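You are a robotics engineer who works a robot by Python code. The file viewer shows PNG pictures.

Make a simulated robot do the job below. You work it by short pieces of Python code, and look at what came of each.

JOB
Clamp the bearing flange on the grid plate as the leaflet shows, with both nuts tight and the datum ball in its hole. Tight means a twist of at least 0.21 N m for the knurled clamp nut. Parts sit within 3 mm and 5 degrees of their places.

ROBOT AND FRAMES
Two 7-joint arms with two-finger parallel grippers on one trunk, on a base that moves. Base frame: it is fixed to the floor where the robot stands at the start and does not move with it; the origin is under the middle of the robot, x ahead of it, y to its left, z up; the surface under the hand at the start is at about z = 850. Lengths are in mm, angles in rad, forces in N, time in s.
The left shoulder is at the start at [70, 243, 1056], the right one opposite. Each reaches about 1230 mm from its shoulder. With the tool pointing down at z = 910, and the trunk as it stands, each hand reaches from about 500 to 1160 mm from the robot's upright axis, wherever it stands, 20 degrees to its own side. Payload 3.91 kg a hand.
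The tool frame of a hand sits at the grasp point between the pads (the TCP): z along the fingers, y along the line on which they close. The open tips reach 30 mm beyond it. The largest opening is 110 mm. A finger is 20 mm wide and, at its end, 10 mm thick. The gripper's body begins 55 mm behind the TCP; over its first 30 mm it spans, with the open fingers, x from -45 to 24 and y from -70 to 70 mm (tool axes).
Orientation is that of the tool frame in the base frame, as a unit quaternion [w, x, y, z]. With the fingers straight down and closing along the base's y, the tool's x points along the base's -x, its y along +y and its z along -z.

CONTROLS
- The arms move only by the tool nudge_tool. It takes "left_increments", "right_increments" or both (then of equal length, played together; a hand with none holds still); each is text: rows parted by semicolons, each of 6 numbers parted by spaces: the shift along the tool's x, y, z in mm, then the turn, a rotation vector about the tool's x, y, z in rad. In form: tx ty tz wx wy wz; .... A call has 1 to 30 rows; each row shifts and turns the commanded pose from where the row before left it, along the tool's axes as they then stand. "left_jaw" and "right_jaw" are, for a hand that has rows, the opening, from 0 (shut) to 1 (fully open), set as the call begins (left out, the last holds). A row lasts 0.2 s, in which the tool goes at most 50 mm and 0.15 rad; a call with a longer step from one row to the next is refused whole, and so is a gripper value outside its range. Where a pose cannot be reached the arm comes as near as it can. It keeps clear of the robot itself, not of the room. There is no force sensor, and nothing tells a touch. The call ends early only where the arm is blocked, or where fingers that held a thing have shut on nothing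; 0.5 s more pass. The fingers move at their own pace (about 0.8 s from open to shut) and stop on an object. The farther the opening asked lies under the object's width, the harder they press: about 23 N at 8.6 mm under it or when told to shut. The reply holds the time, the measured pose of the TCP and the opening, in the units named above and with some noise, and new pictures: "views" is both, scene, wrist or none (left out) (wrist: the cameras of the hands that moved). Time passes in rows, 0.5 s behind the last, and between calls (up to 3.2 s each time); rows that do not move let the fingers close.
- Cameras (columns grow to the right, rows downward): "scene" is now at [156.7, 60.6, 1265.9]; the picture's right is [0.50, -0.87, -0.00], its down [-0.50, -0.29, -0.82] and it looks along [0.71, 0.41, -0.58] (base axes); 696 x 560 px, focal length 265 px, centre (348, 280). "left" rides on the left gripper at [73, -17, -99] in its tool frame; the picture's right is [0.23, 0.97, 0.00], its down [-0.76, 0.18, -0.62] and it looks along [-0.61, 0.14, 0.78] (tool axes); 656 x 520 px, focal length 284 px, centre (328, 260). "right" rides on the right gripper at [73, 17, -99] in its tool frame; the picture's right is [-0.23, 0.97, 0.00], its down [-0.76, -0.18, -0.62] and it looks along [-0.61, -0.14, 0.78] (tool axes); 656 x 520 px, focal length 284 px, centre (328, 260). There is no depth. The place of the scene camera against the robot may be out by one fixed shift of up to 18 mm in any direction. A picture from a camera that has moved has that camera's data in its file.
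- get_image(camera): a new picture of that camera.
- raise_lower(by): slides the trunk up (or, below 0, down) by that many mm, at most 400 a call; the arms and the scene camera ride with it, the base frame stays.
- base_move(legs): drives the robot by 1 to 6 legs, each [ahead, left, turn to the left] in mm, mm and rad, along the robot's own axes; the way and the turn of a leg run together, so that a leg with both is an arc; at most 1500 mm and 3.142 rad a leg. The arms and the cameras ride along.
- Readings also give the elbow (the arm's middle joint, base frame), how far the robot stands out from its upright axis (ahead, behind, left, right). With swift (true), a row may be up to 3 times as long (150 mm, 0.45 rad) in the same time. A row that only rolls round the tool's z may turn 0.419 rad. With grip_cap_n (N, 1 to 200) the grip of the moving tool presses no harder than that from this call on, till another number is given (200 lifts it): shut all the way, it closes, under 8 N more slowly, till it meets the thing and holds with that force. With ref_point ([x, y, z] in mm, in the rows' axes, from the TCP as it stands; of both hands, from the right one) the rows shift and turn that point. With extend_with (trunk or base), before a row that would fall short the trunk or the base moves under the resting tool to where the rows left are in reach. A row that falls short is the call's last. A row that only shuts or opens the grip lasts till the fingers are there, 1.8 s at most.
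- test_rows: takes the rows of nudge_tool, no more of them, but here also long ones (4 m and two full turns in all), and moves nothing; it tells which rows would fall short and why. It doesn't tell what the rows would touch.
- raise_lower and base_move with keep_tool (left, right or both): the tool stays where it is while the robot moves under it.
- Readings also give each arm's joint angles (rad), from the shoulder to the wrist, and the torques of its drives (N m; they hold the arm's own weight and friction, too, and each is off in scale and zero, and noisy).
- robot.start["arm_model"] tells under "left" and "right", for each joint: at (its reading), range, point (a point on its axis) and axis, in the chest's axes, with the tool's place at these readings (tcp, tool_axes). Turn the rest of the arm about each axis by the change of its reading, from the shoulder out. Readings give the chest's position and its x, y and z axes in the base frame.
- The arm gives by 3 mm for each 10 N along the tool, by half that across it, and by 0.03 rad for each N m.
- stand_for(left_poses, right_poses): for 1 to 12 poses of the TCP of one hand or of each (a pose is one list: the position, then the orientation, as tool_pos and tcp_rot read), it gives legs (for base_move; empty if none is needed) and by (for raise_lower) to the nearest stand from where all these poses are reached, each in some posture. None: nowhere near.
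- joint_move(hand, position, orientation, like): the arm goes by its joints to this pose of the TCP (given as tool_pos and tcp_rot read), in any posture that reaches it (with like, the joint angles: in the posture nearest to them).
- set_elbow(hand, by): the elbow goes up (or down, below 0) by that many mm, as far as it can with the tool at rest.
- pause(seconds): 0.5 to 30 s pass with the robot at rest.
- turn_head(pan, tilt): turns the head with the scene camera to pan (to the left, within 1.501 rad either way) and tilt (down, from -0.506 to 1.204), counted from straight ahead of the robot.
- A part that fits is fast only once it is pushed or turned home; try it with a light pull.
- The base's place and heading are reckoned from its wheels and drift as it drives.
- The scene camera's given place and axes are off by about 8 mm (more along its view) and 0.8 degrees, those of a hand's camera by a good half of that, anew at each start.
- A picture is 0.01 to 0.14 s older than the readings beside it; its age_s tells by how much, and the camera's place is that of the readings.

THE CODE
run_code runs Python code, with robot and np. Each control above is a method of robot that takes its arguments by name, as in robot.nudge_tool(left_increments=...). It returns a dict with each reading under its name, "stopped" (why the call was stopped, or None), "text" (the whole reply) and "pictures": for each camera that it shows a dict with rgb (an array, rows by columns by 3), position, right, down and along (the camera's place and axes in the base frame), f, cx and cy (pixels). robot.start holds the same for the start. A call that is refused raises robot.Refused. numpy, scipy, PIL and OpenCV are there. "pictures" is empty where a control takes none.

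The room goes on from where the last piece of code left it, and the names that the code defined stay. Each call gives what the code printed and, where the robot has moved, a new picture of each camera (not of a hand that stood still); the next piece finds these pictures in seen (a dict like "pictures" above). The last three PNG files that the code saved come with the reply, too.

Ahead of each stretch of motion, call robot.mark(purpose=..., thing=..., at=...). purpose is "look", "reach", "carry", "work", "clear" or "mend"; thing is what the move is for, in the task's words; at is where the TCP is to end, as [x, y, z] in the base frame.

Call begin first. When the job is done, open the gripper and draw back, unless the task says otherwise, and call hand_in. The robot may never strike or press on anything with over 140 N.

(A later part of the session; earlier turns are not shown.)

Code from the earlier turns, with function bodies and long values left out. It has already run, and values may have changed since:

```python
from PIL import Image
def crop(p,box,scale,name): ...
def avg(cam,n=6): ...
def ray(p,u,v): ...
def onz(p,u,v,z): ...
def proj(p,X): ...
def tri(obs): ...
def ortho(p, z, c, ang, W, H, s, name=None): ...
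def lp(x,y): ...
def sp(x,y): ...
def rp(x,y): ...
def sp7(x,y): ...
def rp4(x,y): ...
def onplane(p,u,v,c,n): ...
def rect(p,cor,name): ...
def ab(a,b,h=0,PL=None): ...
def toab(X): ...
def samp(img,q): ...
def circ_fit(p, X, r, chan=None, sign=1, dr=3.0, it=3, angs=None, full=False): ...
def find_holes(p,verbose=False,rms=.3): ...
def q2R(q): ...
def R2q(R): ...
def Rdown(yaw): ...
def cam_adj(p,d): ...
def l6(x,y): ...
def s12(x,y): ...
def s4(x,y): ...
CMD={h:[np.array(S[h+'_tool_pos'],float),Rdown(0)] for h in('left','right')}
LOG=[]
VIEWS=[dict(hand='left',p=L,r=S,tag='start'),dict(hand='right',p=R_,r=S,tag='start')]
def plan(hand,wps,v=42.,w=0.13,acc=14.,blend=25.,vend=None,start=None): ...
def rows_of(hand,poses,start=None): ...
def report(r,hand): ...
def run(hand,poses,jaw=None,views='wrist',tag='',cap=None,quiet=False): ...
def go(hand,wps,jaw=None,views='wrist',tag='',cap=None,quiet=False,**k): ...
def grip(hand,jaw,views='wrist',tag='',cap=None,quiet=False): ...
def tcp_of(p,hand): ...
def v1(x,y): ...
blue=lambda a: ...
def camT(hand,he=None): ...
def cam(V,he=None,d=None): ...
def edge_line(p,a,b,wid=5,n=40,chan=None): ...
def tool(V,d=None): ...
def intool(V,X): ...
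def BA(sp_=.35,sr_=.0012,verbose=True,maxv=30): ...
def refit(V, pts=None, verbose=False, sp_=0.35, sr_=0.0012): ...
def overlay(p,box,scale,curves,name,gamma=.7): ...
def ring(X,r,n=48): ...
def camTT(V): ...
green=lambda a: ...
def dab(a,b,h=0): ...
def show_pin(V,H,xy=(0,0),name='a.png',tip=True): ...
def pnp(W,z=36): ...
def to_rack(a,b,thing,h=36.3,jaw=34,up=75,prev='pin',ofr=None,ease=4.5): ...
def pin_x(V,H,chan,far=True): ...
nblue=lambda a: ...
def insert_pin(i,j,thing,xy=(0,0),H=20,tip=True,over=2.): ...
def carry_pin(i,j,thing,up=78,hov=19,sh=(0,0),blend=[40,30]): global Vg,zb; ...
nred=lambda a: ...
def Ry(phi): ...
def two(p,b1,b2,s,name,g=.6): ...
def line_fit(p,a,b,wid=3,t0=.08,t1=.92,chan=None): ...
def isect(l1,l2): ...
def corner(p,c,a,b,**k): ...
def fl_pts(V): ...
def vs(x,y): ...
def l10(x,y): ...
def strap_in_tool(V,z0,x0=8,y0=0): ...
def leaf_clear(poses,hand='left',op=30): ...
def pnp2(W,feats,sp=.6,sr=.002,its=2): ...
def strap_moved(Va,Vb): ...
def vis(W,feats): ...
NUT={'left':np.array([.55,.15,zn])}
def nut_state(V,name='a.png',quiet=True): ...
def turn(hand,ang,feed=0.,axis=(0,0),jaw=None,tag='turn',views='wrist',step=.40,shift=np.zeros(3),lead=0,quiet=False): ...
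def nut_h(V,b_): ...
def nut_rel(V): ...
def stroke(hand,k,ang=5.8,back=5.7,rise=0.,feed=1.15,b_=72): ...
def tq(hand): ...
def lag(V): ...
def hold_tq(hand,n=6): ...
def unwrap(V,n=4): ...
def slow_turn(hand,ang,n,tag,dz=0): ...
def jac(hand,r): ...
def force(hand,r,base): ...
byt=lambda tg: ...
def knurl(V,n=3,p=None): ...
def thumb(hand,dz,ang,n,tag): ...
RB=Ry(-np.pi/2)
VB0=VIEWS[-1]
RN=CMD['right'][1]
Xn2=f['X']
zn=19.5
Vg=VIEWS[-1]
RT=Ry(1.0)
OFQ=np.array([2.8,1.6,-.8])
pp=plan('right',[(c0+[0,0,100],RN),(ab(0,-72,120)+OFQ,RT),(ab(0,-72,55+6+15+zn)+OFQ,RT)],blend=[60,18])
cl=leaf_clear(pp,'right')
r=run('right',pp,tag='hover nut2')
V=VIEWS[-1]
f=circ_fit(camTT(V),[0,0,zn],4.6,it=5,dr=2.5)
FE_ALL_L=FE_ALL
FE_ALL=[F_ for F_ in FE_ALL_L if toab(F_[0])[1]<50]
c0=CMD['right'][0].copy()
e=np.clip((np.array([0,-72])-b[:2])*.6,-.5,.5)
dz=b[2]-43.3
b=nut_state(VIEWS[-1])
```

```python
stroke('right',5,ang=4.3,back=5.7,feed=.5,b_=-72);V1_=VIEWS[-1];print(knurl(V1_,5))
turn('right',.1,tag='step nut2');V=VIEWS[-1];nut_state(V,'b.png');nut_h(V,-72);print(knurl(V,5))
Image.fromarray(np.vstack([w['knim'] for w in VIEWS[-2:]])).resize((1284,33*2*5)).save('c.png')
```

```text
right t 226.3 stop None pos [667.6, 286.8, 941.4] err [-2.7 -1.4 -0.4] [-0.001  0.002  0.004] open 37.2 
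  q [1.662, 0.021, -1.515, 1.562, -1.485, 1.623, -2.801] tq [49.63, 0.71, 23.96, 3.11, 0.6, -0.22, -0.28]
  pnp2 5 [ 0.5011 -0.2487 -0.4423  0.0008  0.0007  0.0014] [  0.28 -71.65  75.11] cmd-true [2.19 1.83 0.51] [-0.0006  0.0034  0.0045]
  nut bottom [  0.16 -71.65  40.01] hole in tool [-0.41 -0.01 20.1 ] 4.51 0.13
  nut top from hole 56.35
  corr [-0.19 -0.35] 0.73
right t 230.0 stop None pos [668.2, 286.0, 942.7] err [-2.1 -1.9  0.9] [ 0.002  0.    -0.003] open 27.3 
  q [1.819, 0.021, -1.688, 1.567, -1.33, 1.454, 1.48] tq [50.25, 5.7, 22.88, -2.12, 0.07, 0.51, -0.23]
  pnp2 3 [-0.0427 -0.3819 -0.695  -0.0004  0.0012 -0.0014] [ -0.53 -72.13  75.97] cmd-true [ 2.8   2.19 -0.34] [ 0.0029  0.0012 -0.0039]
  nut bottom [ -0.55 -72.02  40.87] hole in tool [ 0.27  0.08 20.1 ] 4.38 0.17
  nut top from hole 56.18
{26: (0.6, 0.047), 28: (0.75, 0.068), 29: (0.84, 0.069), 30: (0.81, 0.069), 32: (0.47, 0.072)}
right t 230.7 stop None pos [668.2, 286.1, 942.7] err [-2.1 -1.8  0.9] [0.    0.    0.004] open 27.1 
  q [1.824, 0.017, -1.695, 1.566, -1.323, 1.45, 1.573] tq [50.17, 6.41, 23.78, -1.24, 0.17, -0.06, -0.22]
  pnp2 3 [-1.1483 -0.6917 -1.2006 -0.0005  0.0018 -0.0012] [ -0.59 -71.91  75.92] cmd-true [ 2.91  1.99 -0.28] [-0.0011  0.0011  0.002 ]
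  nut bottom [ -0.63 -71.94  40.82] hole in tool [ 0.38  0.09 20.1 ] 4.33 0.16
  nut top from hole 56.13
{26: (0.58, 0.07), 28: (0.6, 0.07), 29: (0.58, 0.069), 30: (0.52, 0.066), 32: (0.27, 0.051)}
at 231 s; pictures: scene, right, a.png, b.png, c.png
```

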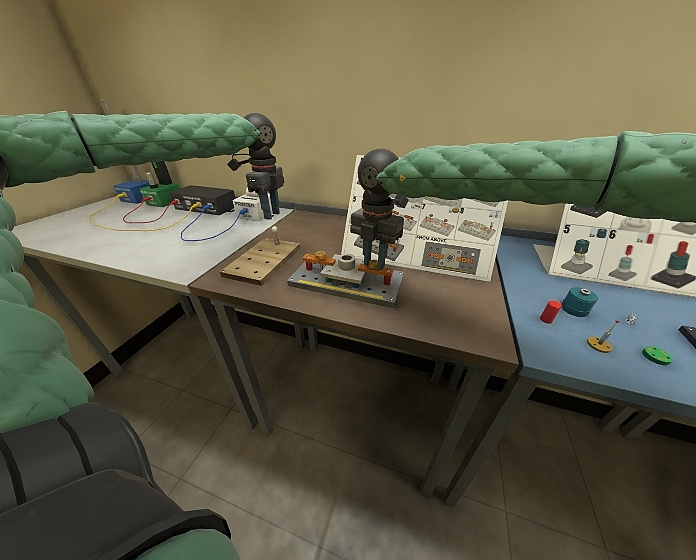

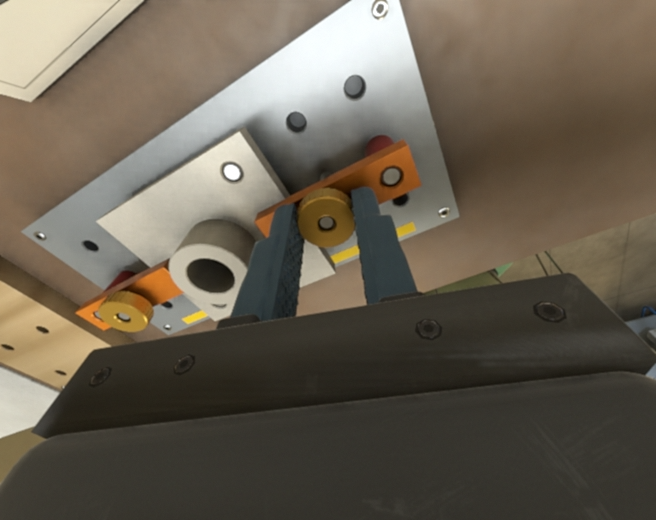

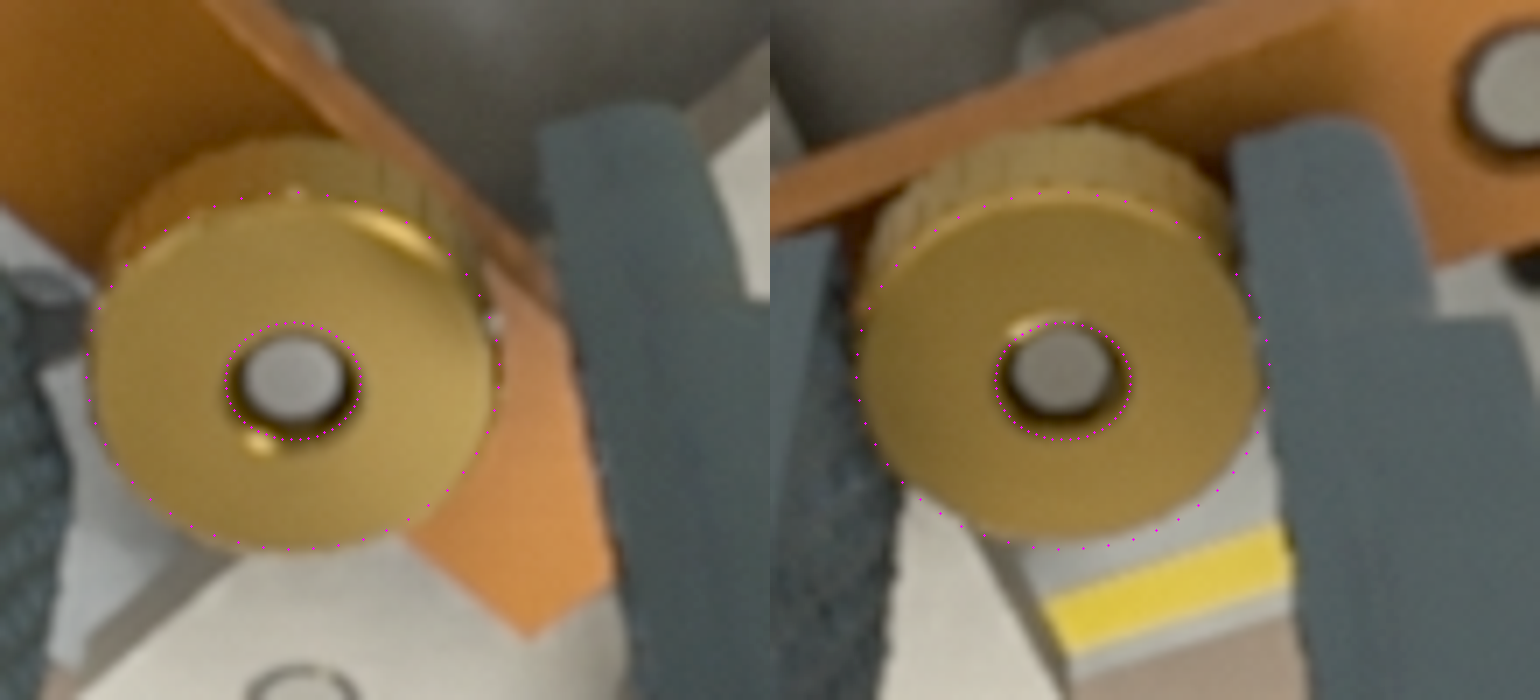

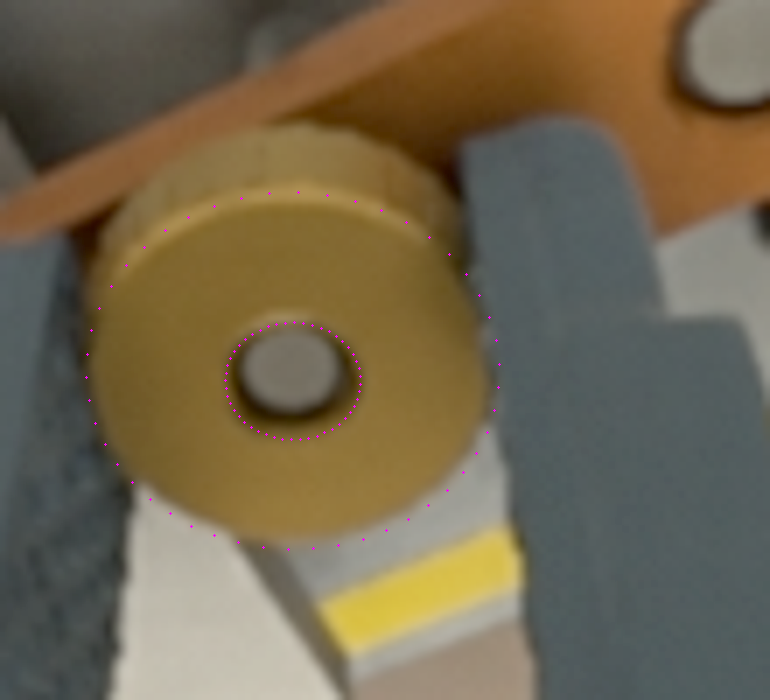

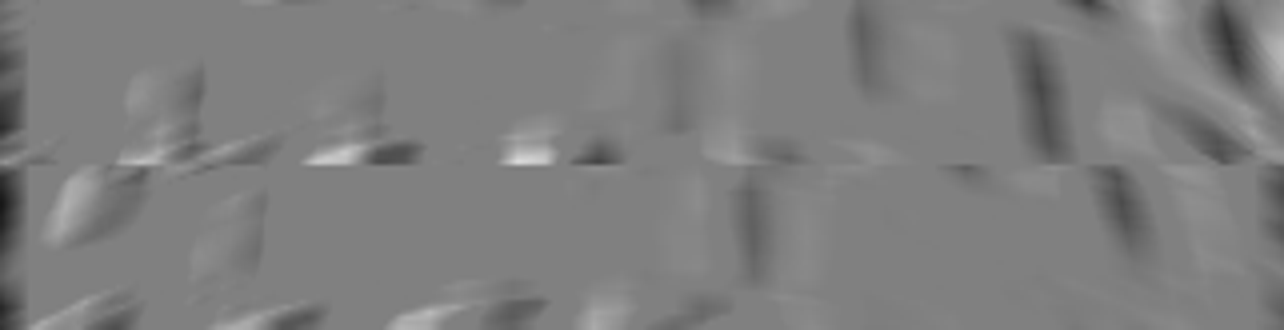

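```python
robot.mark(purpose='work',thing='right knurled clamp nut: tighten under fingertip pressure',at=list(ab(0,-72,87)))
c0,Rc=CMD['right'];c0=c0+dab(.4,0)
r=run('right',[(c0+[0,0,z],Rc) for z in(0,0,4,11,15.5)],jaw=33,tag='up nut2');V=VIEWS[-1];nut_state(V,None);print(knurl(V,5)[28]);base=np.array(r['right_joint torques'])
t,Rt=tool(V);p_=toab(t+Rt@[0,0,30]);assert p_[2]>59.5
c0=CMD['right'][0]+dab(*((np.array([0,-72])-p_[:2])*.7));d=p_[2]-57.3
r=run('right',[(c0+[0,0,-z],Rc) for z in(0,0,d*.5,d,d+2.5,d+5,d+7.5,d+10,d+12.5)],jaw=18,tag='thumb1 nut2');V=VIEWS[-1];nut_state(V,None);print(knurl(V,5)[28],force('right',r,base))
assert 85<toab(tool(V)[0])[2]<89
V=thumb('right',0,.1,4,'thumb2 nut2')
Image.fromarray(np.vstack([w['knim'] for w in VIEWS[-3:]])).resize((1284,33*3*4)).save('b.png')
```

```text
right t 232.5 stop None pos [669.9, 285.3, 958.2] err [-0.7 -2.7  0.9] [0.    0.006 0.002] open 32.9 
  q [1.838, 0.019, -1.681, 1.557, -1.306, 1.468, 1.567] tq [48.11, 3.06, 22.88, -0.35, 0.58, -0.09, -0.25]
  pnp2 4 [-0.85   -0.7295 -0.3398 -0.0007  0.0011 -0.0022] [  0.95 -73.09  91.97] cmd-true [ 1.56  2.92 -0.84] [ 0.0003  0.0056 -0.0006]
  nut bottom [  0.76 -73.04  56.87] hole in tool [ 2.59  0.01 20.1 ] 4.04 0.76
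(0.62, 0.093)
right t 234.8 stop None pos [667.9, 285.6, 954.0] err [-2.1 -3.  13.9] [-0.002 -0.002  0.002] open 17.5 
  q [1.831, 0.016, -1.686, 1.555, -1.316, 1.463, 1.569] tq [30.83, 0.77, 7.78, 2.57, 0.43, -0.02, -0.19]
  pnp2 3 [-0.8305  0.1305 -0.6487  0.0001  0.0016 -0.0014] [ -0.49 -71.73  87.45] cmd-true [  2.56   2.48 -13.49] [-0.0019 -0.0004 -0.0001]
  nut bottom [ -0.5  -71.79  52.35] hole in tool [ 1.33  0.48 20.1 ] 4.27 0.73
(0.55, 0.081) [  1.6  -0.5 -29. ]
right t 236.1 stop None pos [668.3, 285.4, 954.0] err [-1.7 -3.2 13.9] [-0.002 -0.002  0.009] open 17.7 
  q [1.838, 0.014, -1.691, 1.555, -1.311, 1.459, 1.658] tq [31.53, -1.41, 8.44, 3.8, 0.6, -0.75, -0.09]
  pnp2 4 [-0.2245 -0.6293 -0.3572 -0.0007  0.0011  0.0005] [ -0.25 -72.1   87.47] cmd-true [  2.25   2.8  -13.51] [-0.0023 -0.0012  0.0099]
  nut bottom [ -0.23 -72.19  52.37] hole in tool [ 1.8  -0.93 20.1 ] 3.47 0.69
knurl (0.55, 0.06) force [  0.8   2.7 -28.6]
at 236 s; pictures: scene, right, a.png, b.png
```

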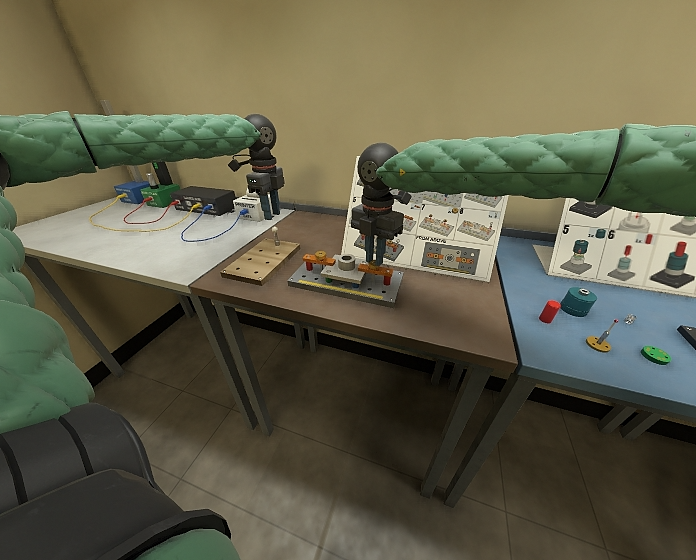

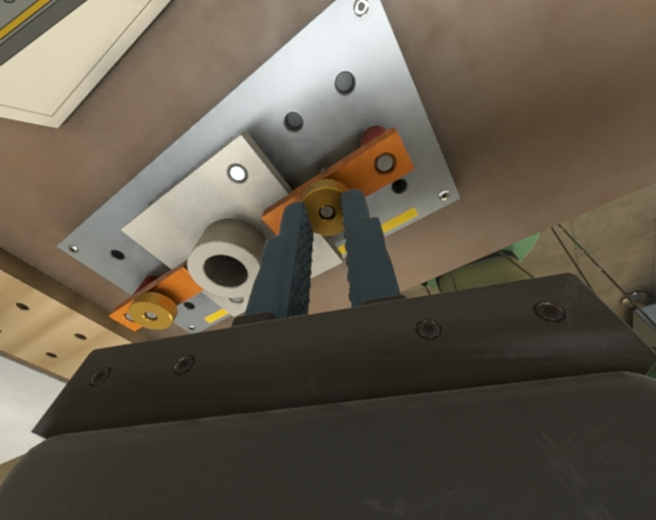

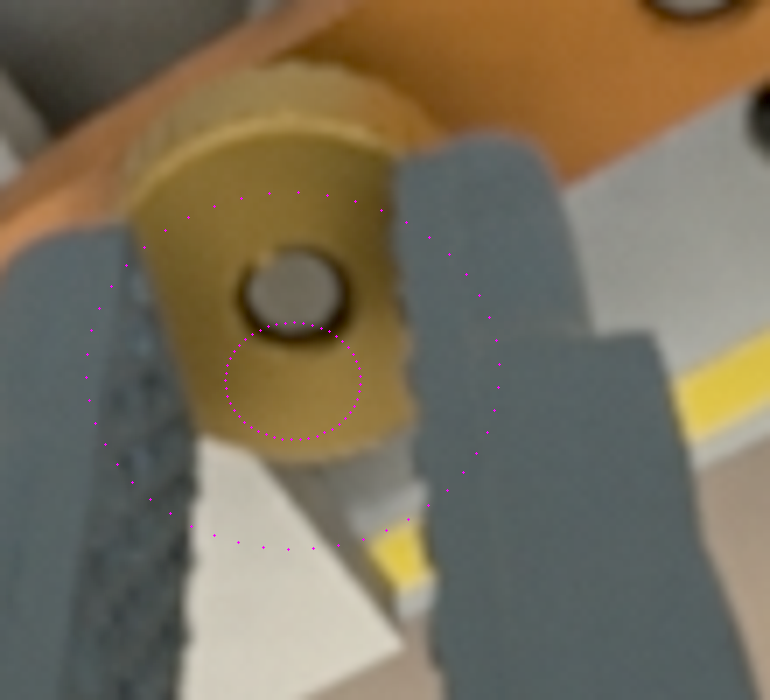

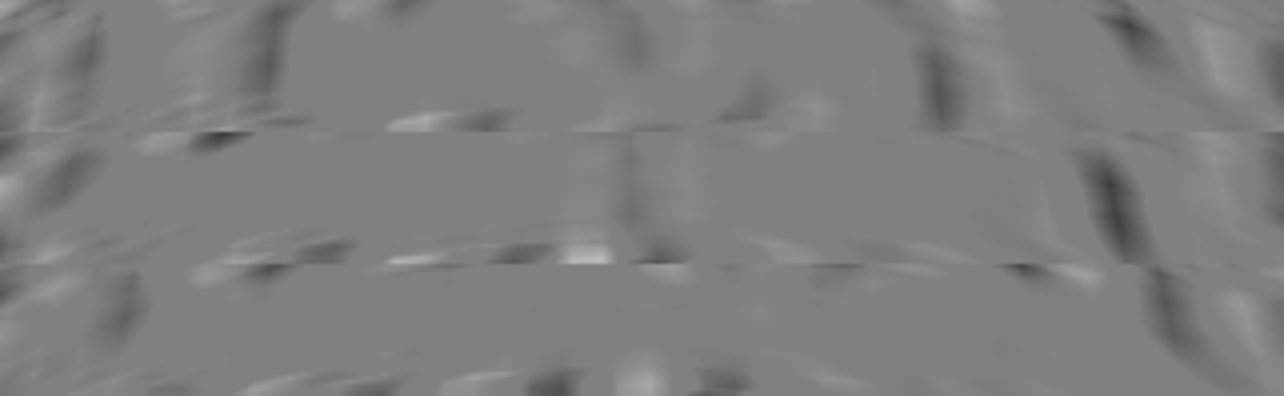

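```python
V=thumb('right',6.5,.1,4,'thumb3 nut2')
Image.fromarray(np.vstack([w['knim'] for w in VIEWS[-3:]])).resize((1284,33*3*4)).save('b.png')
```

```text
right t 237.7 stop None pos [668.4, 285.8, 954.0] err [-1.6 -2.8 20.4] [-0.003 -0.006  0.015] open 17.1 
  q [1.841, 0.01, -1.698, 1.55, -1.306, 1.454, 1.752] tq [22.63, -3.75, 1.18, 4.58, 0.69, -0.82, -0.11]
  pnp2 4 [-0.6795  0.0724 -0.3492  0.0001  0.0013  0.0009] [ -0.15 -71.71  87.37] cmd-true [  2.23   2.4  -19.91] [-0.0028 -0.0032  0.0148]
  nut bottom [ -0.06 -71.83  52.27] hole in tool [ 1.54 -0.84 20.1 ] 3.69 0.89
knurl (0.74, 0.007) force [  1.2   3.2 -43.2]
at 238 s; pictures: scene, right, a.png, b.png
```

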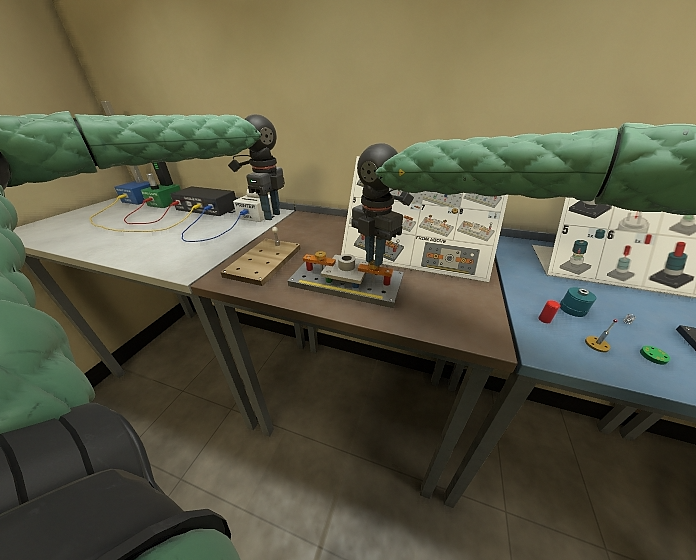

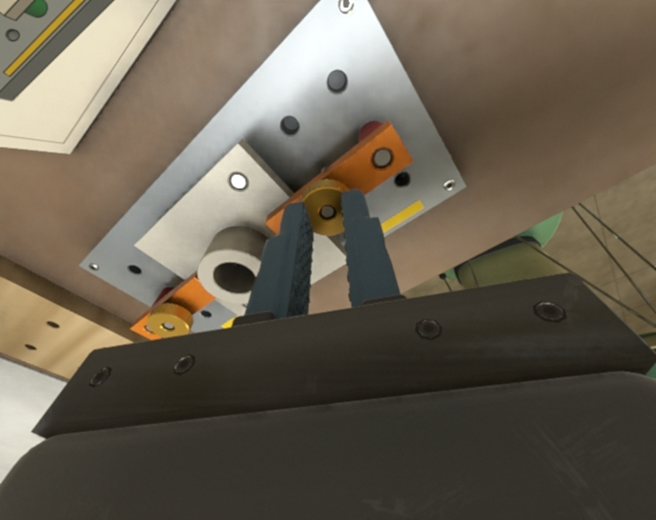

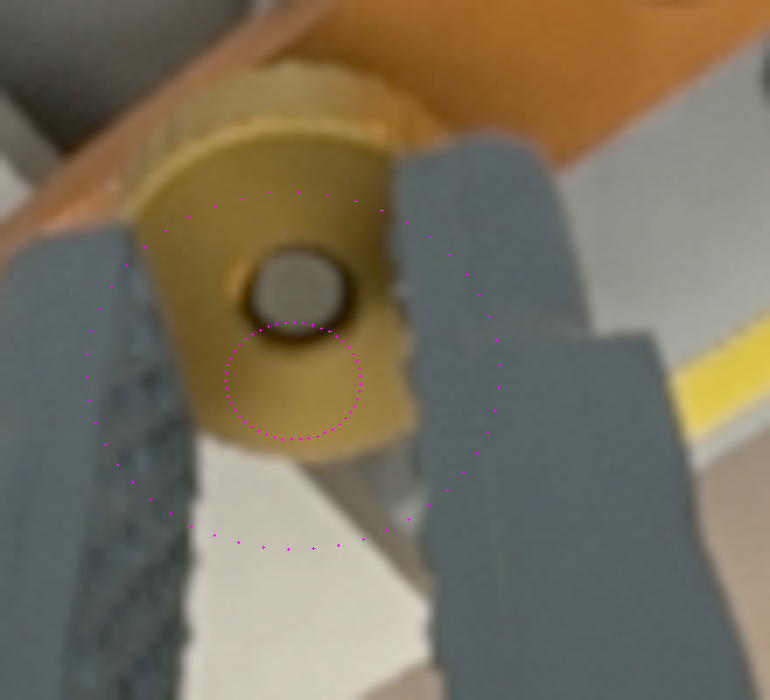

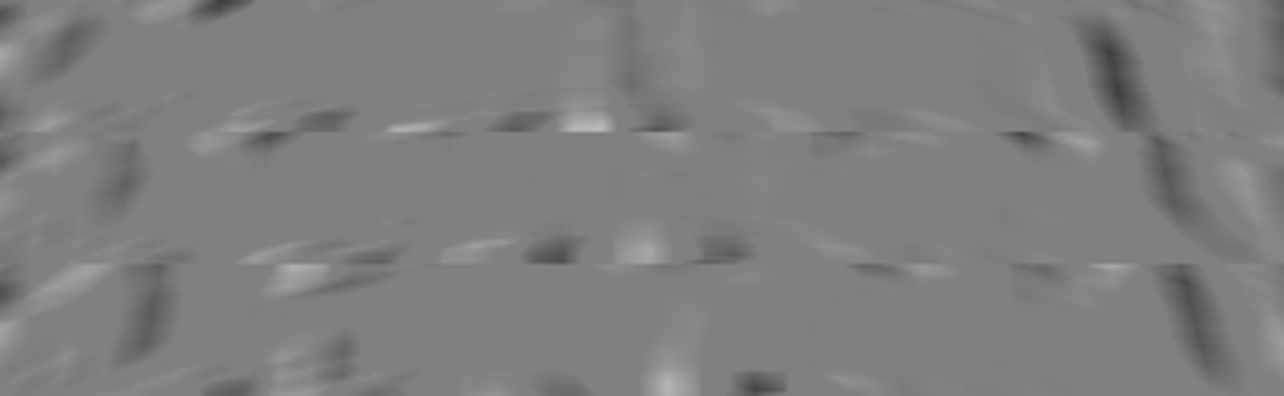

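```python
print(np.mean([l['r']['right_joint torques'][6] for l in LOG[:-3]]),[l['r']['right_joint torques'][6] for l in LOG[-20:]])
hold_tq('right',4)
```

```text
-0.23560344827586205 [-0.14, -0.17, -0.21, -0.16, -0.28, -0.15, -0.15, 0.03, -0.23, -0.24, -0.25, -0.33, -0.28, -0.43, -0.23, -0.22, -0.25, -0.19, -0.09, -0.11]
tq [0.34, 0.22, 0.12, 0.13] 0.202 lag [0.013  0.0088 0.0088 0.0088] t 239.7
at 240 s; pictures: scene
```

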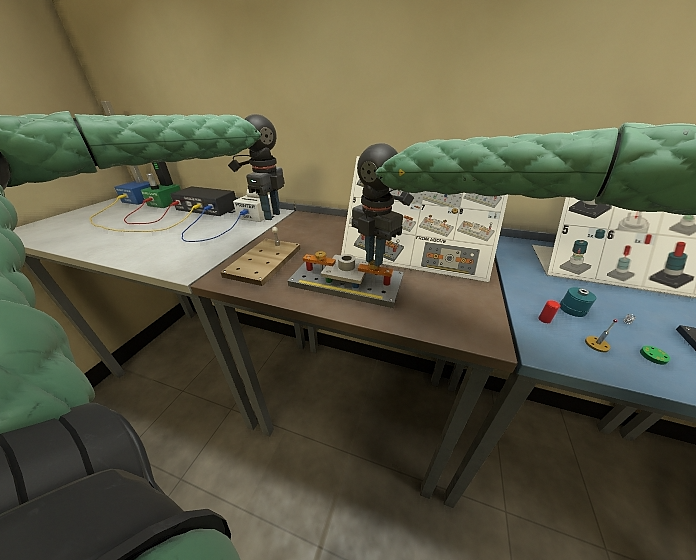

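```python
robot.mark(purpose='clear',thing='right knurled clamp nut',at=list(ab(-70,-360,210)))
c0,Rc=CMD['right']
pp=plan('right',[(c0+[0,0,27],None)],v=8,acc=6);run('right',pp,tag='off nut2');V=VIEWS[-1];nut_state(V,None);print(knurl(V,5)[28])
pp=plan('right',[(CMD['right'][0]+[0,0,40],None),(ab(-70,-360,210),None)],blend=30)
cl=leaf_clear(pp,'right',110);print(cl,robot.test_rows(right_increments=rows_of('right',pp))['text']);assert cl.min()>20
run('right',pp,jaw=110,tag='right parked')
robot.mark(purpose='reach',thing='datum ball',at=list(ab(100,270,76)))
print(toab(tool(VB0)[0]),toab(onz(cam(VB0),332.6,181,ab(0,0,54.5)[2])))
c0=CMD['left'][0];e=np.array([100,270])-toab(tool(VB0)[0])[:2];dz=toab(tool(VB0)[0])[2]-76.5
go('left',[(c0+dab(*e,-20),None),(c0+dab(*e,-dz),None)],acc=10,blend=8,tag='at ball');V=VIEWS[-1]
def sph(c_,X,r,n=36):
    d=X-c_['position'];D=np.linalg.norm(d);d/=D;u=np.cross(d,[0,1,0]);u/=np.linalg.norm(u);v=np.cross(d,u);th=np.linspace(0,2*np.pi,n,endpoint=False)
    return X-d*r*r/D+r*np.sqrt(1-r*r/D/D)*(np.cos(th)[:,None]*u+np.sin(th)[:,None]*v)
def show_ball(V,zb,xy=(0,0),xy2=None,name='a.png'):
    xy2=xy if xy2 is None else xy2;cT=camTT(V)
    return overlay(cT,(290,150,390,260),8,[sph(cT,np.array([*xy,zb-54.]),10),ring([*xy2,zb-.5],8),ring([*xy2,zb-15.7],8)],name)
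zb=toab(tool(V)[0])[2]-.7;print(zb,toab(tool(V)[0]));show_ball(V,zb);
```

```text
right t 241.2 stop None pos [667.1, 286.4, 961.2] err [-2.9 -2.2  0.6] [-0.002 -0.004  0.001] open 17.7 
  q [1.854, 0.016, -1.691, 1.557, -1.297, 1.461, 1.768] tq [49.9, 3.54, 22.78, -0.9, 0.49, -0.27, -0.26]
  pnp2 4 [-0.004  -0.12   -0.3095 -0.0002  0.001  -0.0008] [ -0.18 -71.71  95.75] cmd-true [ 2.26  2.4  -1.29] [-0.0036 -0.0024 -0.0014]
  nut bottom [ -0.13 -71.85  60.65] hole in tool [-0.6  -0.86 20.1 ] 5.38 0.64
(0.46, -0.016)
[ 98. 110. 125. 138. 151. 165. 178. 192. 203. 209. 212.] every row is in reach
right t 243.8 stop None pos [656.1, -13.1, 1077.7] err [-0.7 -2.9  1.5] [ 0.004 -0.001 -0.001] open 110.1 
  q [1.979, 0.56, -1.627, 1.929, -1.199, 1.593, 1.621] tq [43.94, -4.67, 22.98, -1.27, 0.38, -0.07, -0.34]
[101.03325217 269.07452245 125.02177768] [ 99.68385258 269.05649725  54.5       ]
left t 245.0 stop None pos [697.2, 640.9, 942.1] err [-1.9 -2.4  1. ] [ 0.001  0.002 -0.004] open 34.2 
  q [-0.651, 1.869, 0.607, 1.714, 1.787, -1.468, -1.065] tq [27.54, 35.56, 19.34, 1.24, 0.66, -0.92, 0.54]
75.29707981888934 [ 99.80968999 269.70177606  75.99707982]
at 245 s; pictures: scene, right, left, a.png
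```

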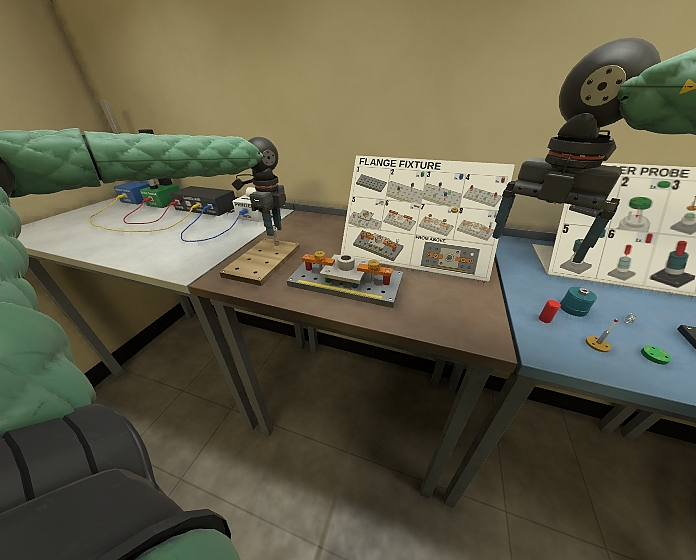

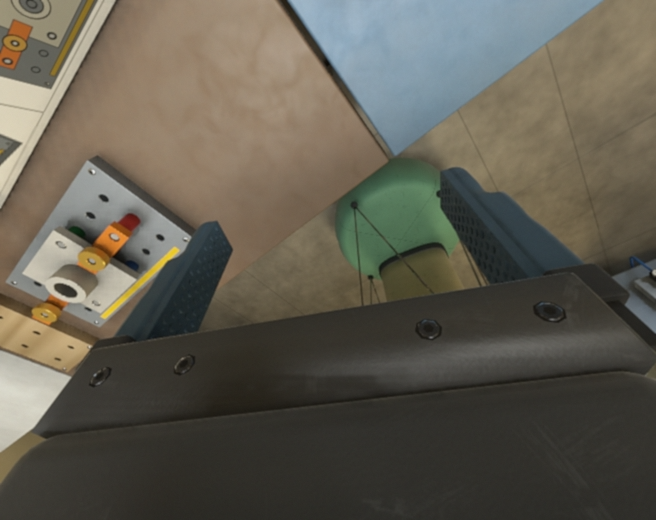

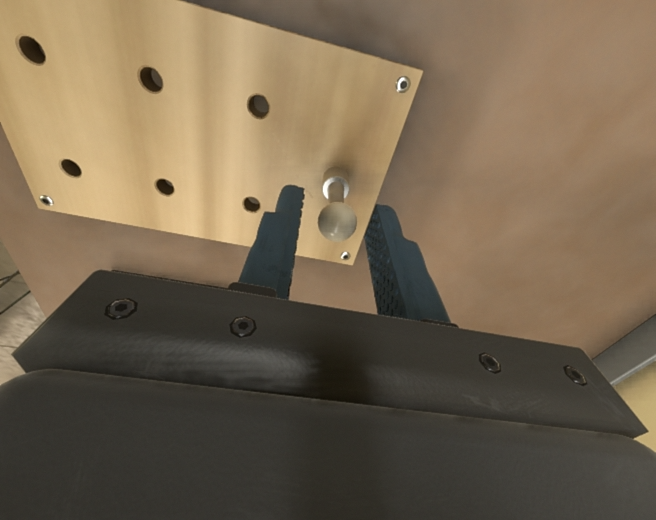

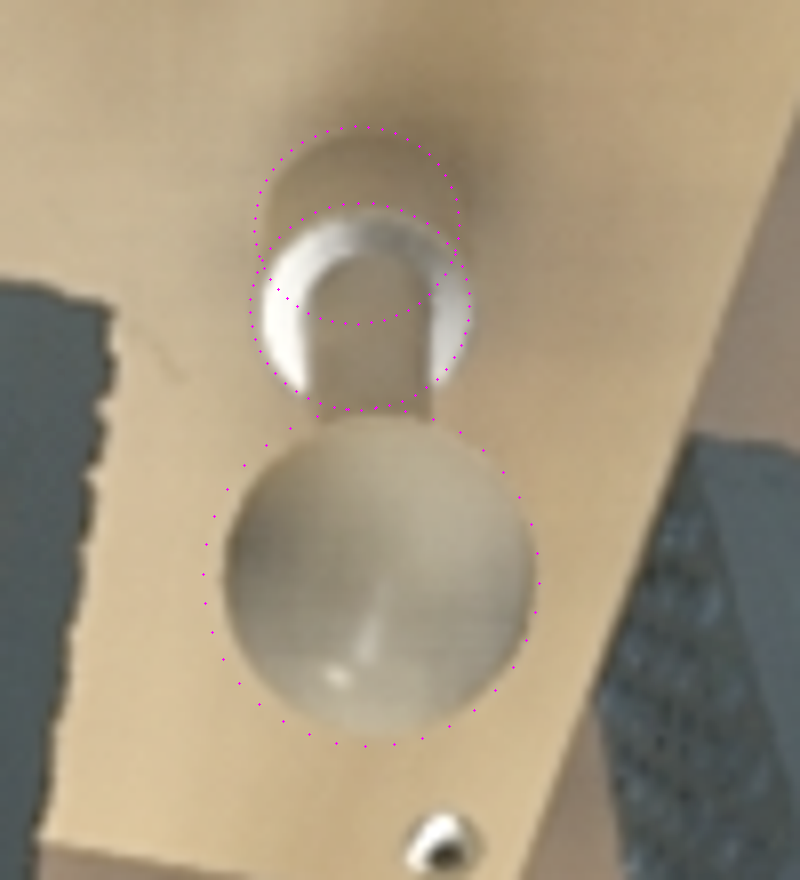

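```python
c0=CMD['left'][0]+RB@[-.2,.5,0]
run('left',[(c0,RB)]*2,jaw=0,tag='grip ball');Vg=VIEWS[-1];assert 15<Vg['r']['left_opening']<21
i1=show_ball(Vg,zb,name=None)
robot.mark(purpose='carry',thing='datum ball',at=list(ab(36,-108,76)))
OFP=np.array([2.4,2.,-1.3])
pp=plan('left',[(c0+[0,0,72],RB),(ab(38,130,150)+OFP,RB),(ab(36,-108,148)+OFP,RB),(ab(36,-108,76+19)+OFP,RB)],blend=[35,50,25],v=36,acc=10)
cl=leaf_clear(pp);print(cl,robot.test_rows(left_increments=rows_of('left',pp))['text']);assert cl.min()>20
run('left',pp,tag='hover ball');V=VIEWS[-1]
pnp2(V,vis(V,FE_ALL),its=3);t,Rt=tool(V);print(toab(t+Rt@[0,0,zb+8]))
Image.fromarray(np.hstack([i1,show_ball(V,zb,name=None)])).save('a.png')
pr=avg('right',4);crop(pr,(40,150,200,310),6,'b.png')
```

```text
left t 246.0 stop None pos [698.5, 640.5, 941.7] err [-1.1 -2.7  0.6] [-0.001 -0.002 -0.001] open 17.3 
  q [-0.653, 1.871, 0.607, 1.71, 1.791, -1.466, -1.063] tq [27.54, 34.89, 19.49, 2.17, 0.74, -1.14, 0.5]
[160. 160. 159. 147. 119.  89.  92.  90.  94.  94.  94.  95.  95.  95.  89.  79.  72.  70.] every row is in reach
left t 250.1 stop None pos [711.3, 259.1, 960.6] err [-1.5 -0.8  0.7] [-0.001 -0.002 -0.001] open 17.3 
  q [-0.808, 2.354, 0.787, 1.967, 1.986, -1.22, -0.471] tq [38.27, 16.52, 16.53, -1.72, 1.04, -1.06, 0.53]
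    [ -36. -108.    0.] [-0.03  0.07] 5.58 0.1
    [-36. -72.   0.] [ 0.01 -0.02] 5.71 0.19
    [  36. -108.    0.] [ 0.2 -0.4] 6.07 0.9
    [ 36. -72.   0.] [ 0.08 -0.06] 5.39 0.18
    [ 36. -36.  29.] [-0.02  0.02] 3.97 0.04
  pnp2 4 [-0.3629 -0.1537 -0.1092 -0.0001  0.0007  0.0005] [  36.84 -107.26   94.91] cmd-true [ 1.72  1.1  -1.21] [-0.0003 -0.0004 -0.0001]
[  36.8726254  -107.28443375   11.61053804]
at 250 s; pictures: scene, left, a.png, b.png
```

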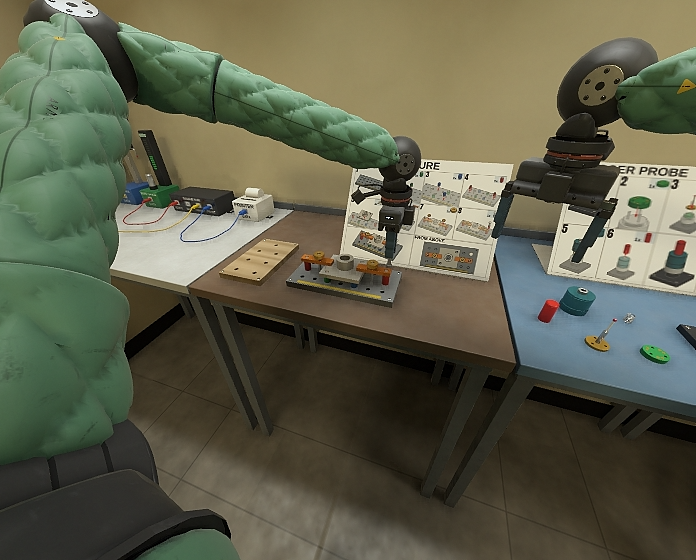

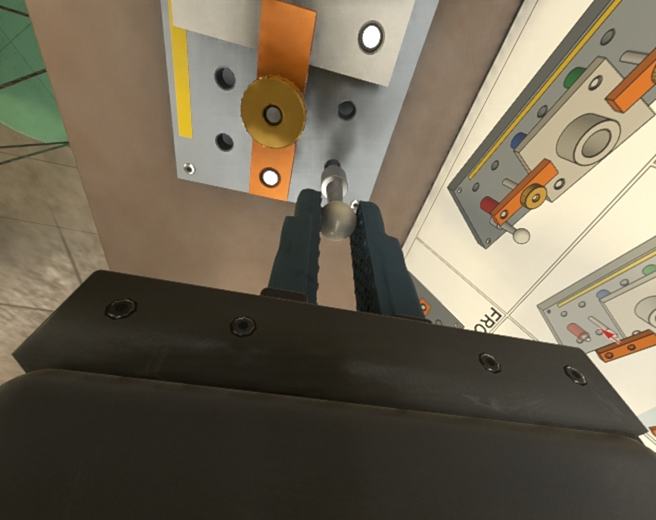

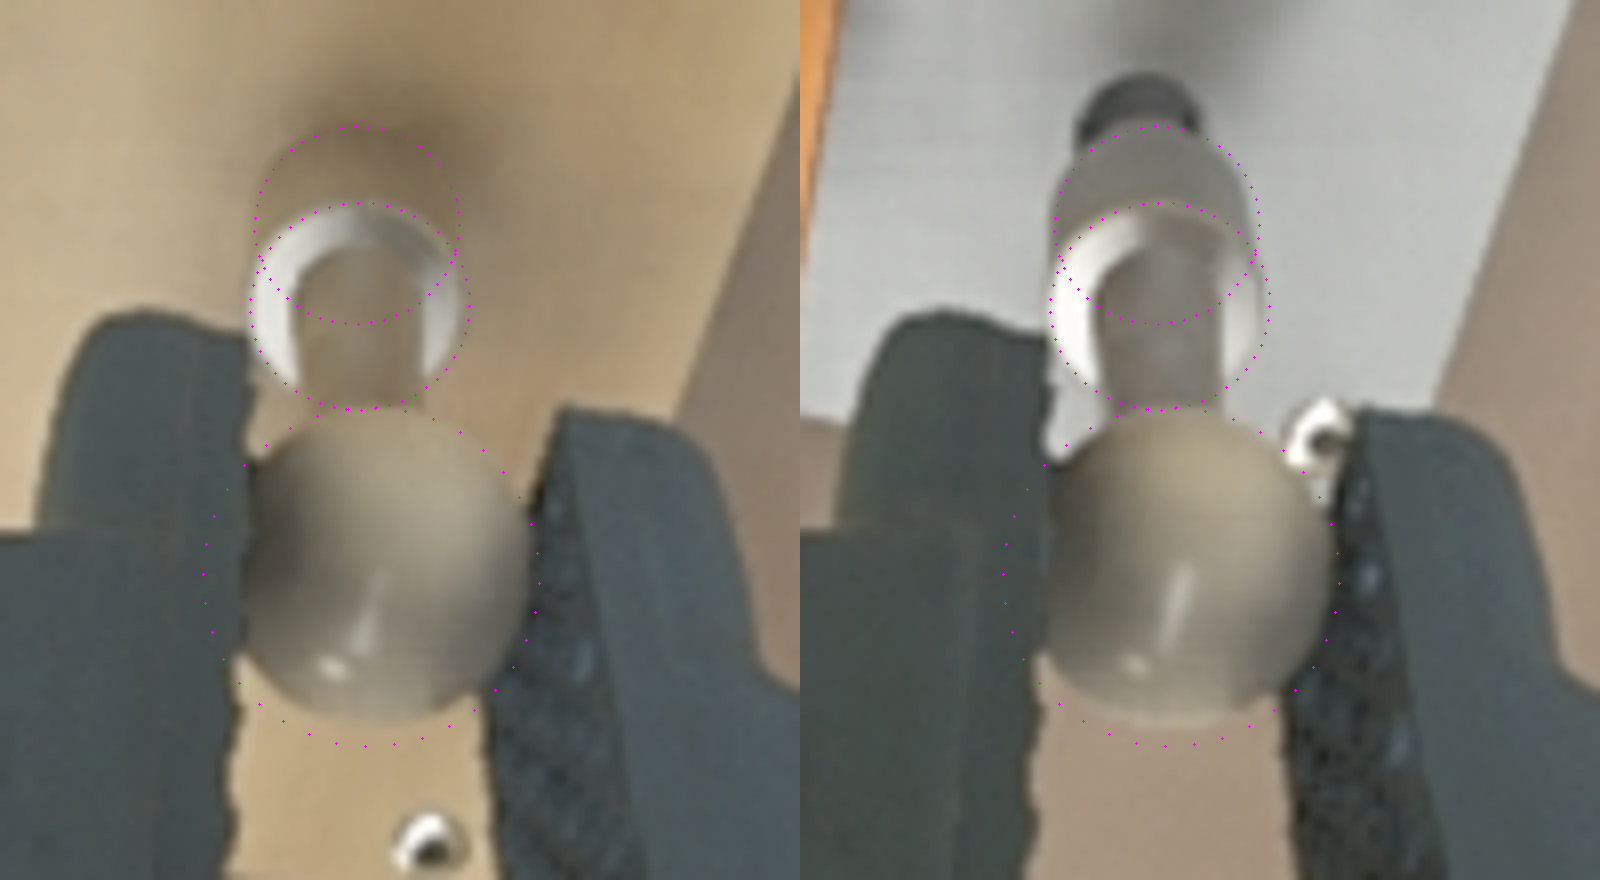

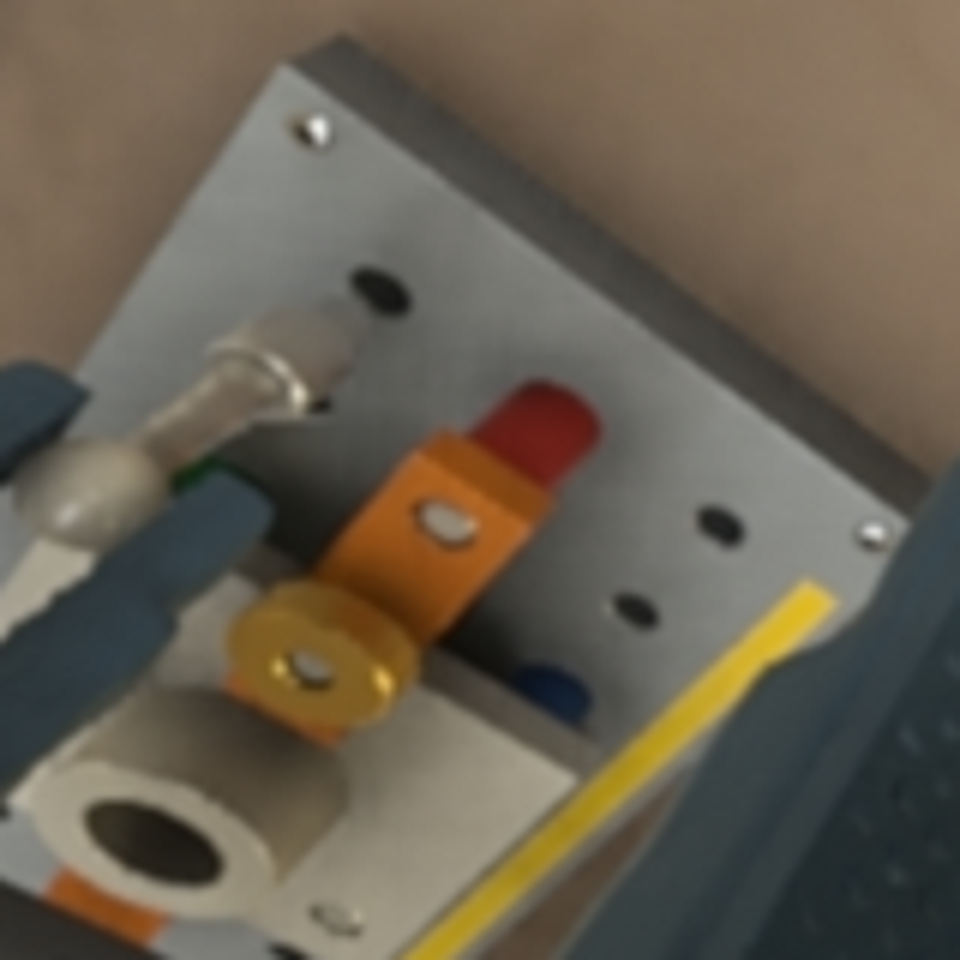

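```python
c0=CMD['left'][0].copy();e=(-.7,-.8)
go('left',[(c0+dab(*e,-4),None),(c0+dab(*e,-21.8),None)],v=5,acc=3,blend=2,tag='in ball');V=VIEWS[-1]
pnp2(V,[F_ for F_ in vis(V,FE_ALL) if np.linalg.norm(toab(F_[0])[:2]-[36,-108])>5],its=3);t,Rt=tool(V);print(toab(t+Rt@[0,0,zb]))
show_ball(V,zb);pr=avg('right',4);crop(pr,(40,150,200,310),6,'b.png')
```

```text
left t 251.4 stop None pos [710.6, 257.5, 941.9] err [-1.7 -1.4  3.8] [ 0.002 -0.004  0.002] open 17.3 
  q [-0.827, 2.36, 0.773, 1.977, 1.96, -1.189, -0.456] tq [36.61, 14.42, 14.45, 0.6, 1.14, -1.05, 0.66]
    [ -36. -108.    0.] [ 0.03 -0.  ] 5.48 0.09
    [-36. -72.   0.] [-0.09 -0.04] 5.77 0.19
    [ 36. -72.   0.] [0.03 0.04] 5.63 0.14
    [ 36. -36.  29.] [0.02 0.  ] 3.96 0.04
  pnp2 4 [-0.1073 -0.0434 -0.6725 -0.0002 -0.0007 -0.0005] [  36.04 -108.54   75.13] cmd-true [ 1.72  1.6  -3.23] [ 0.0018 -0.0041  0.0003]
[  36.37675238 -108.46717737   -0.16473275]
at 251 s; pictures: scene, left, a.png, b.png
```

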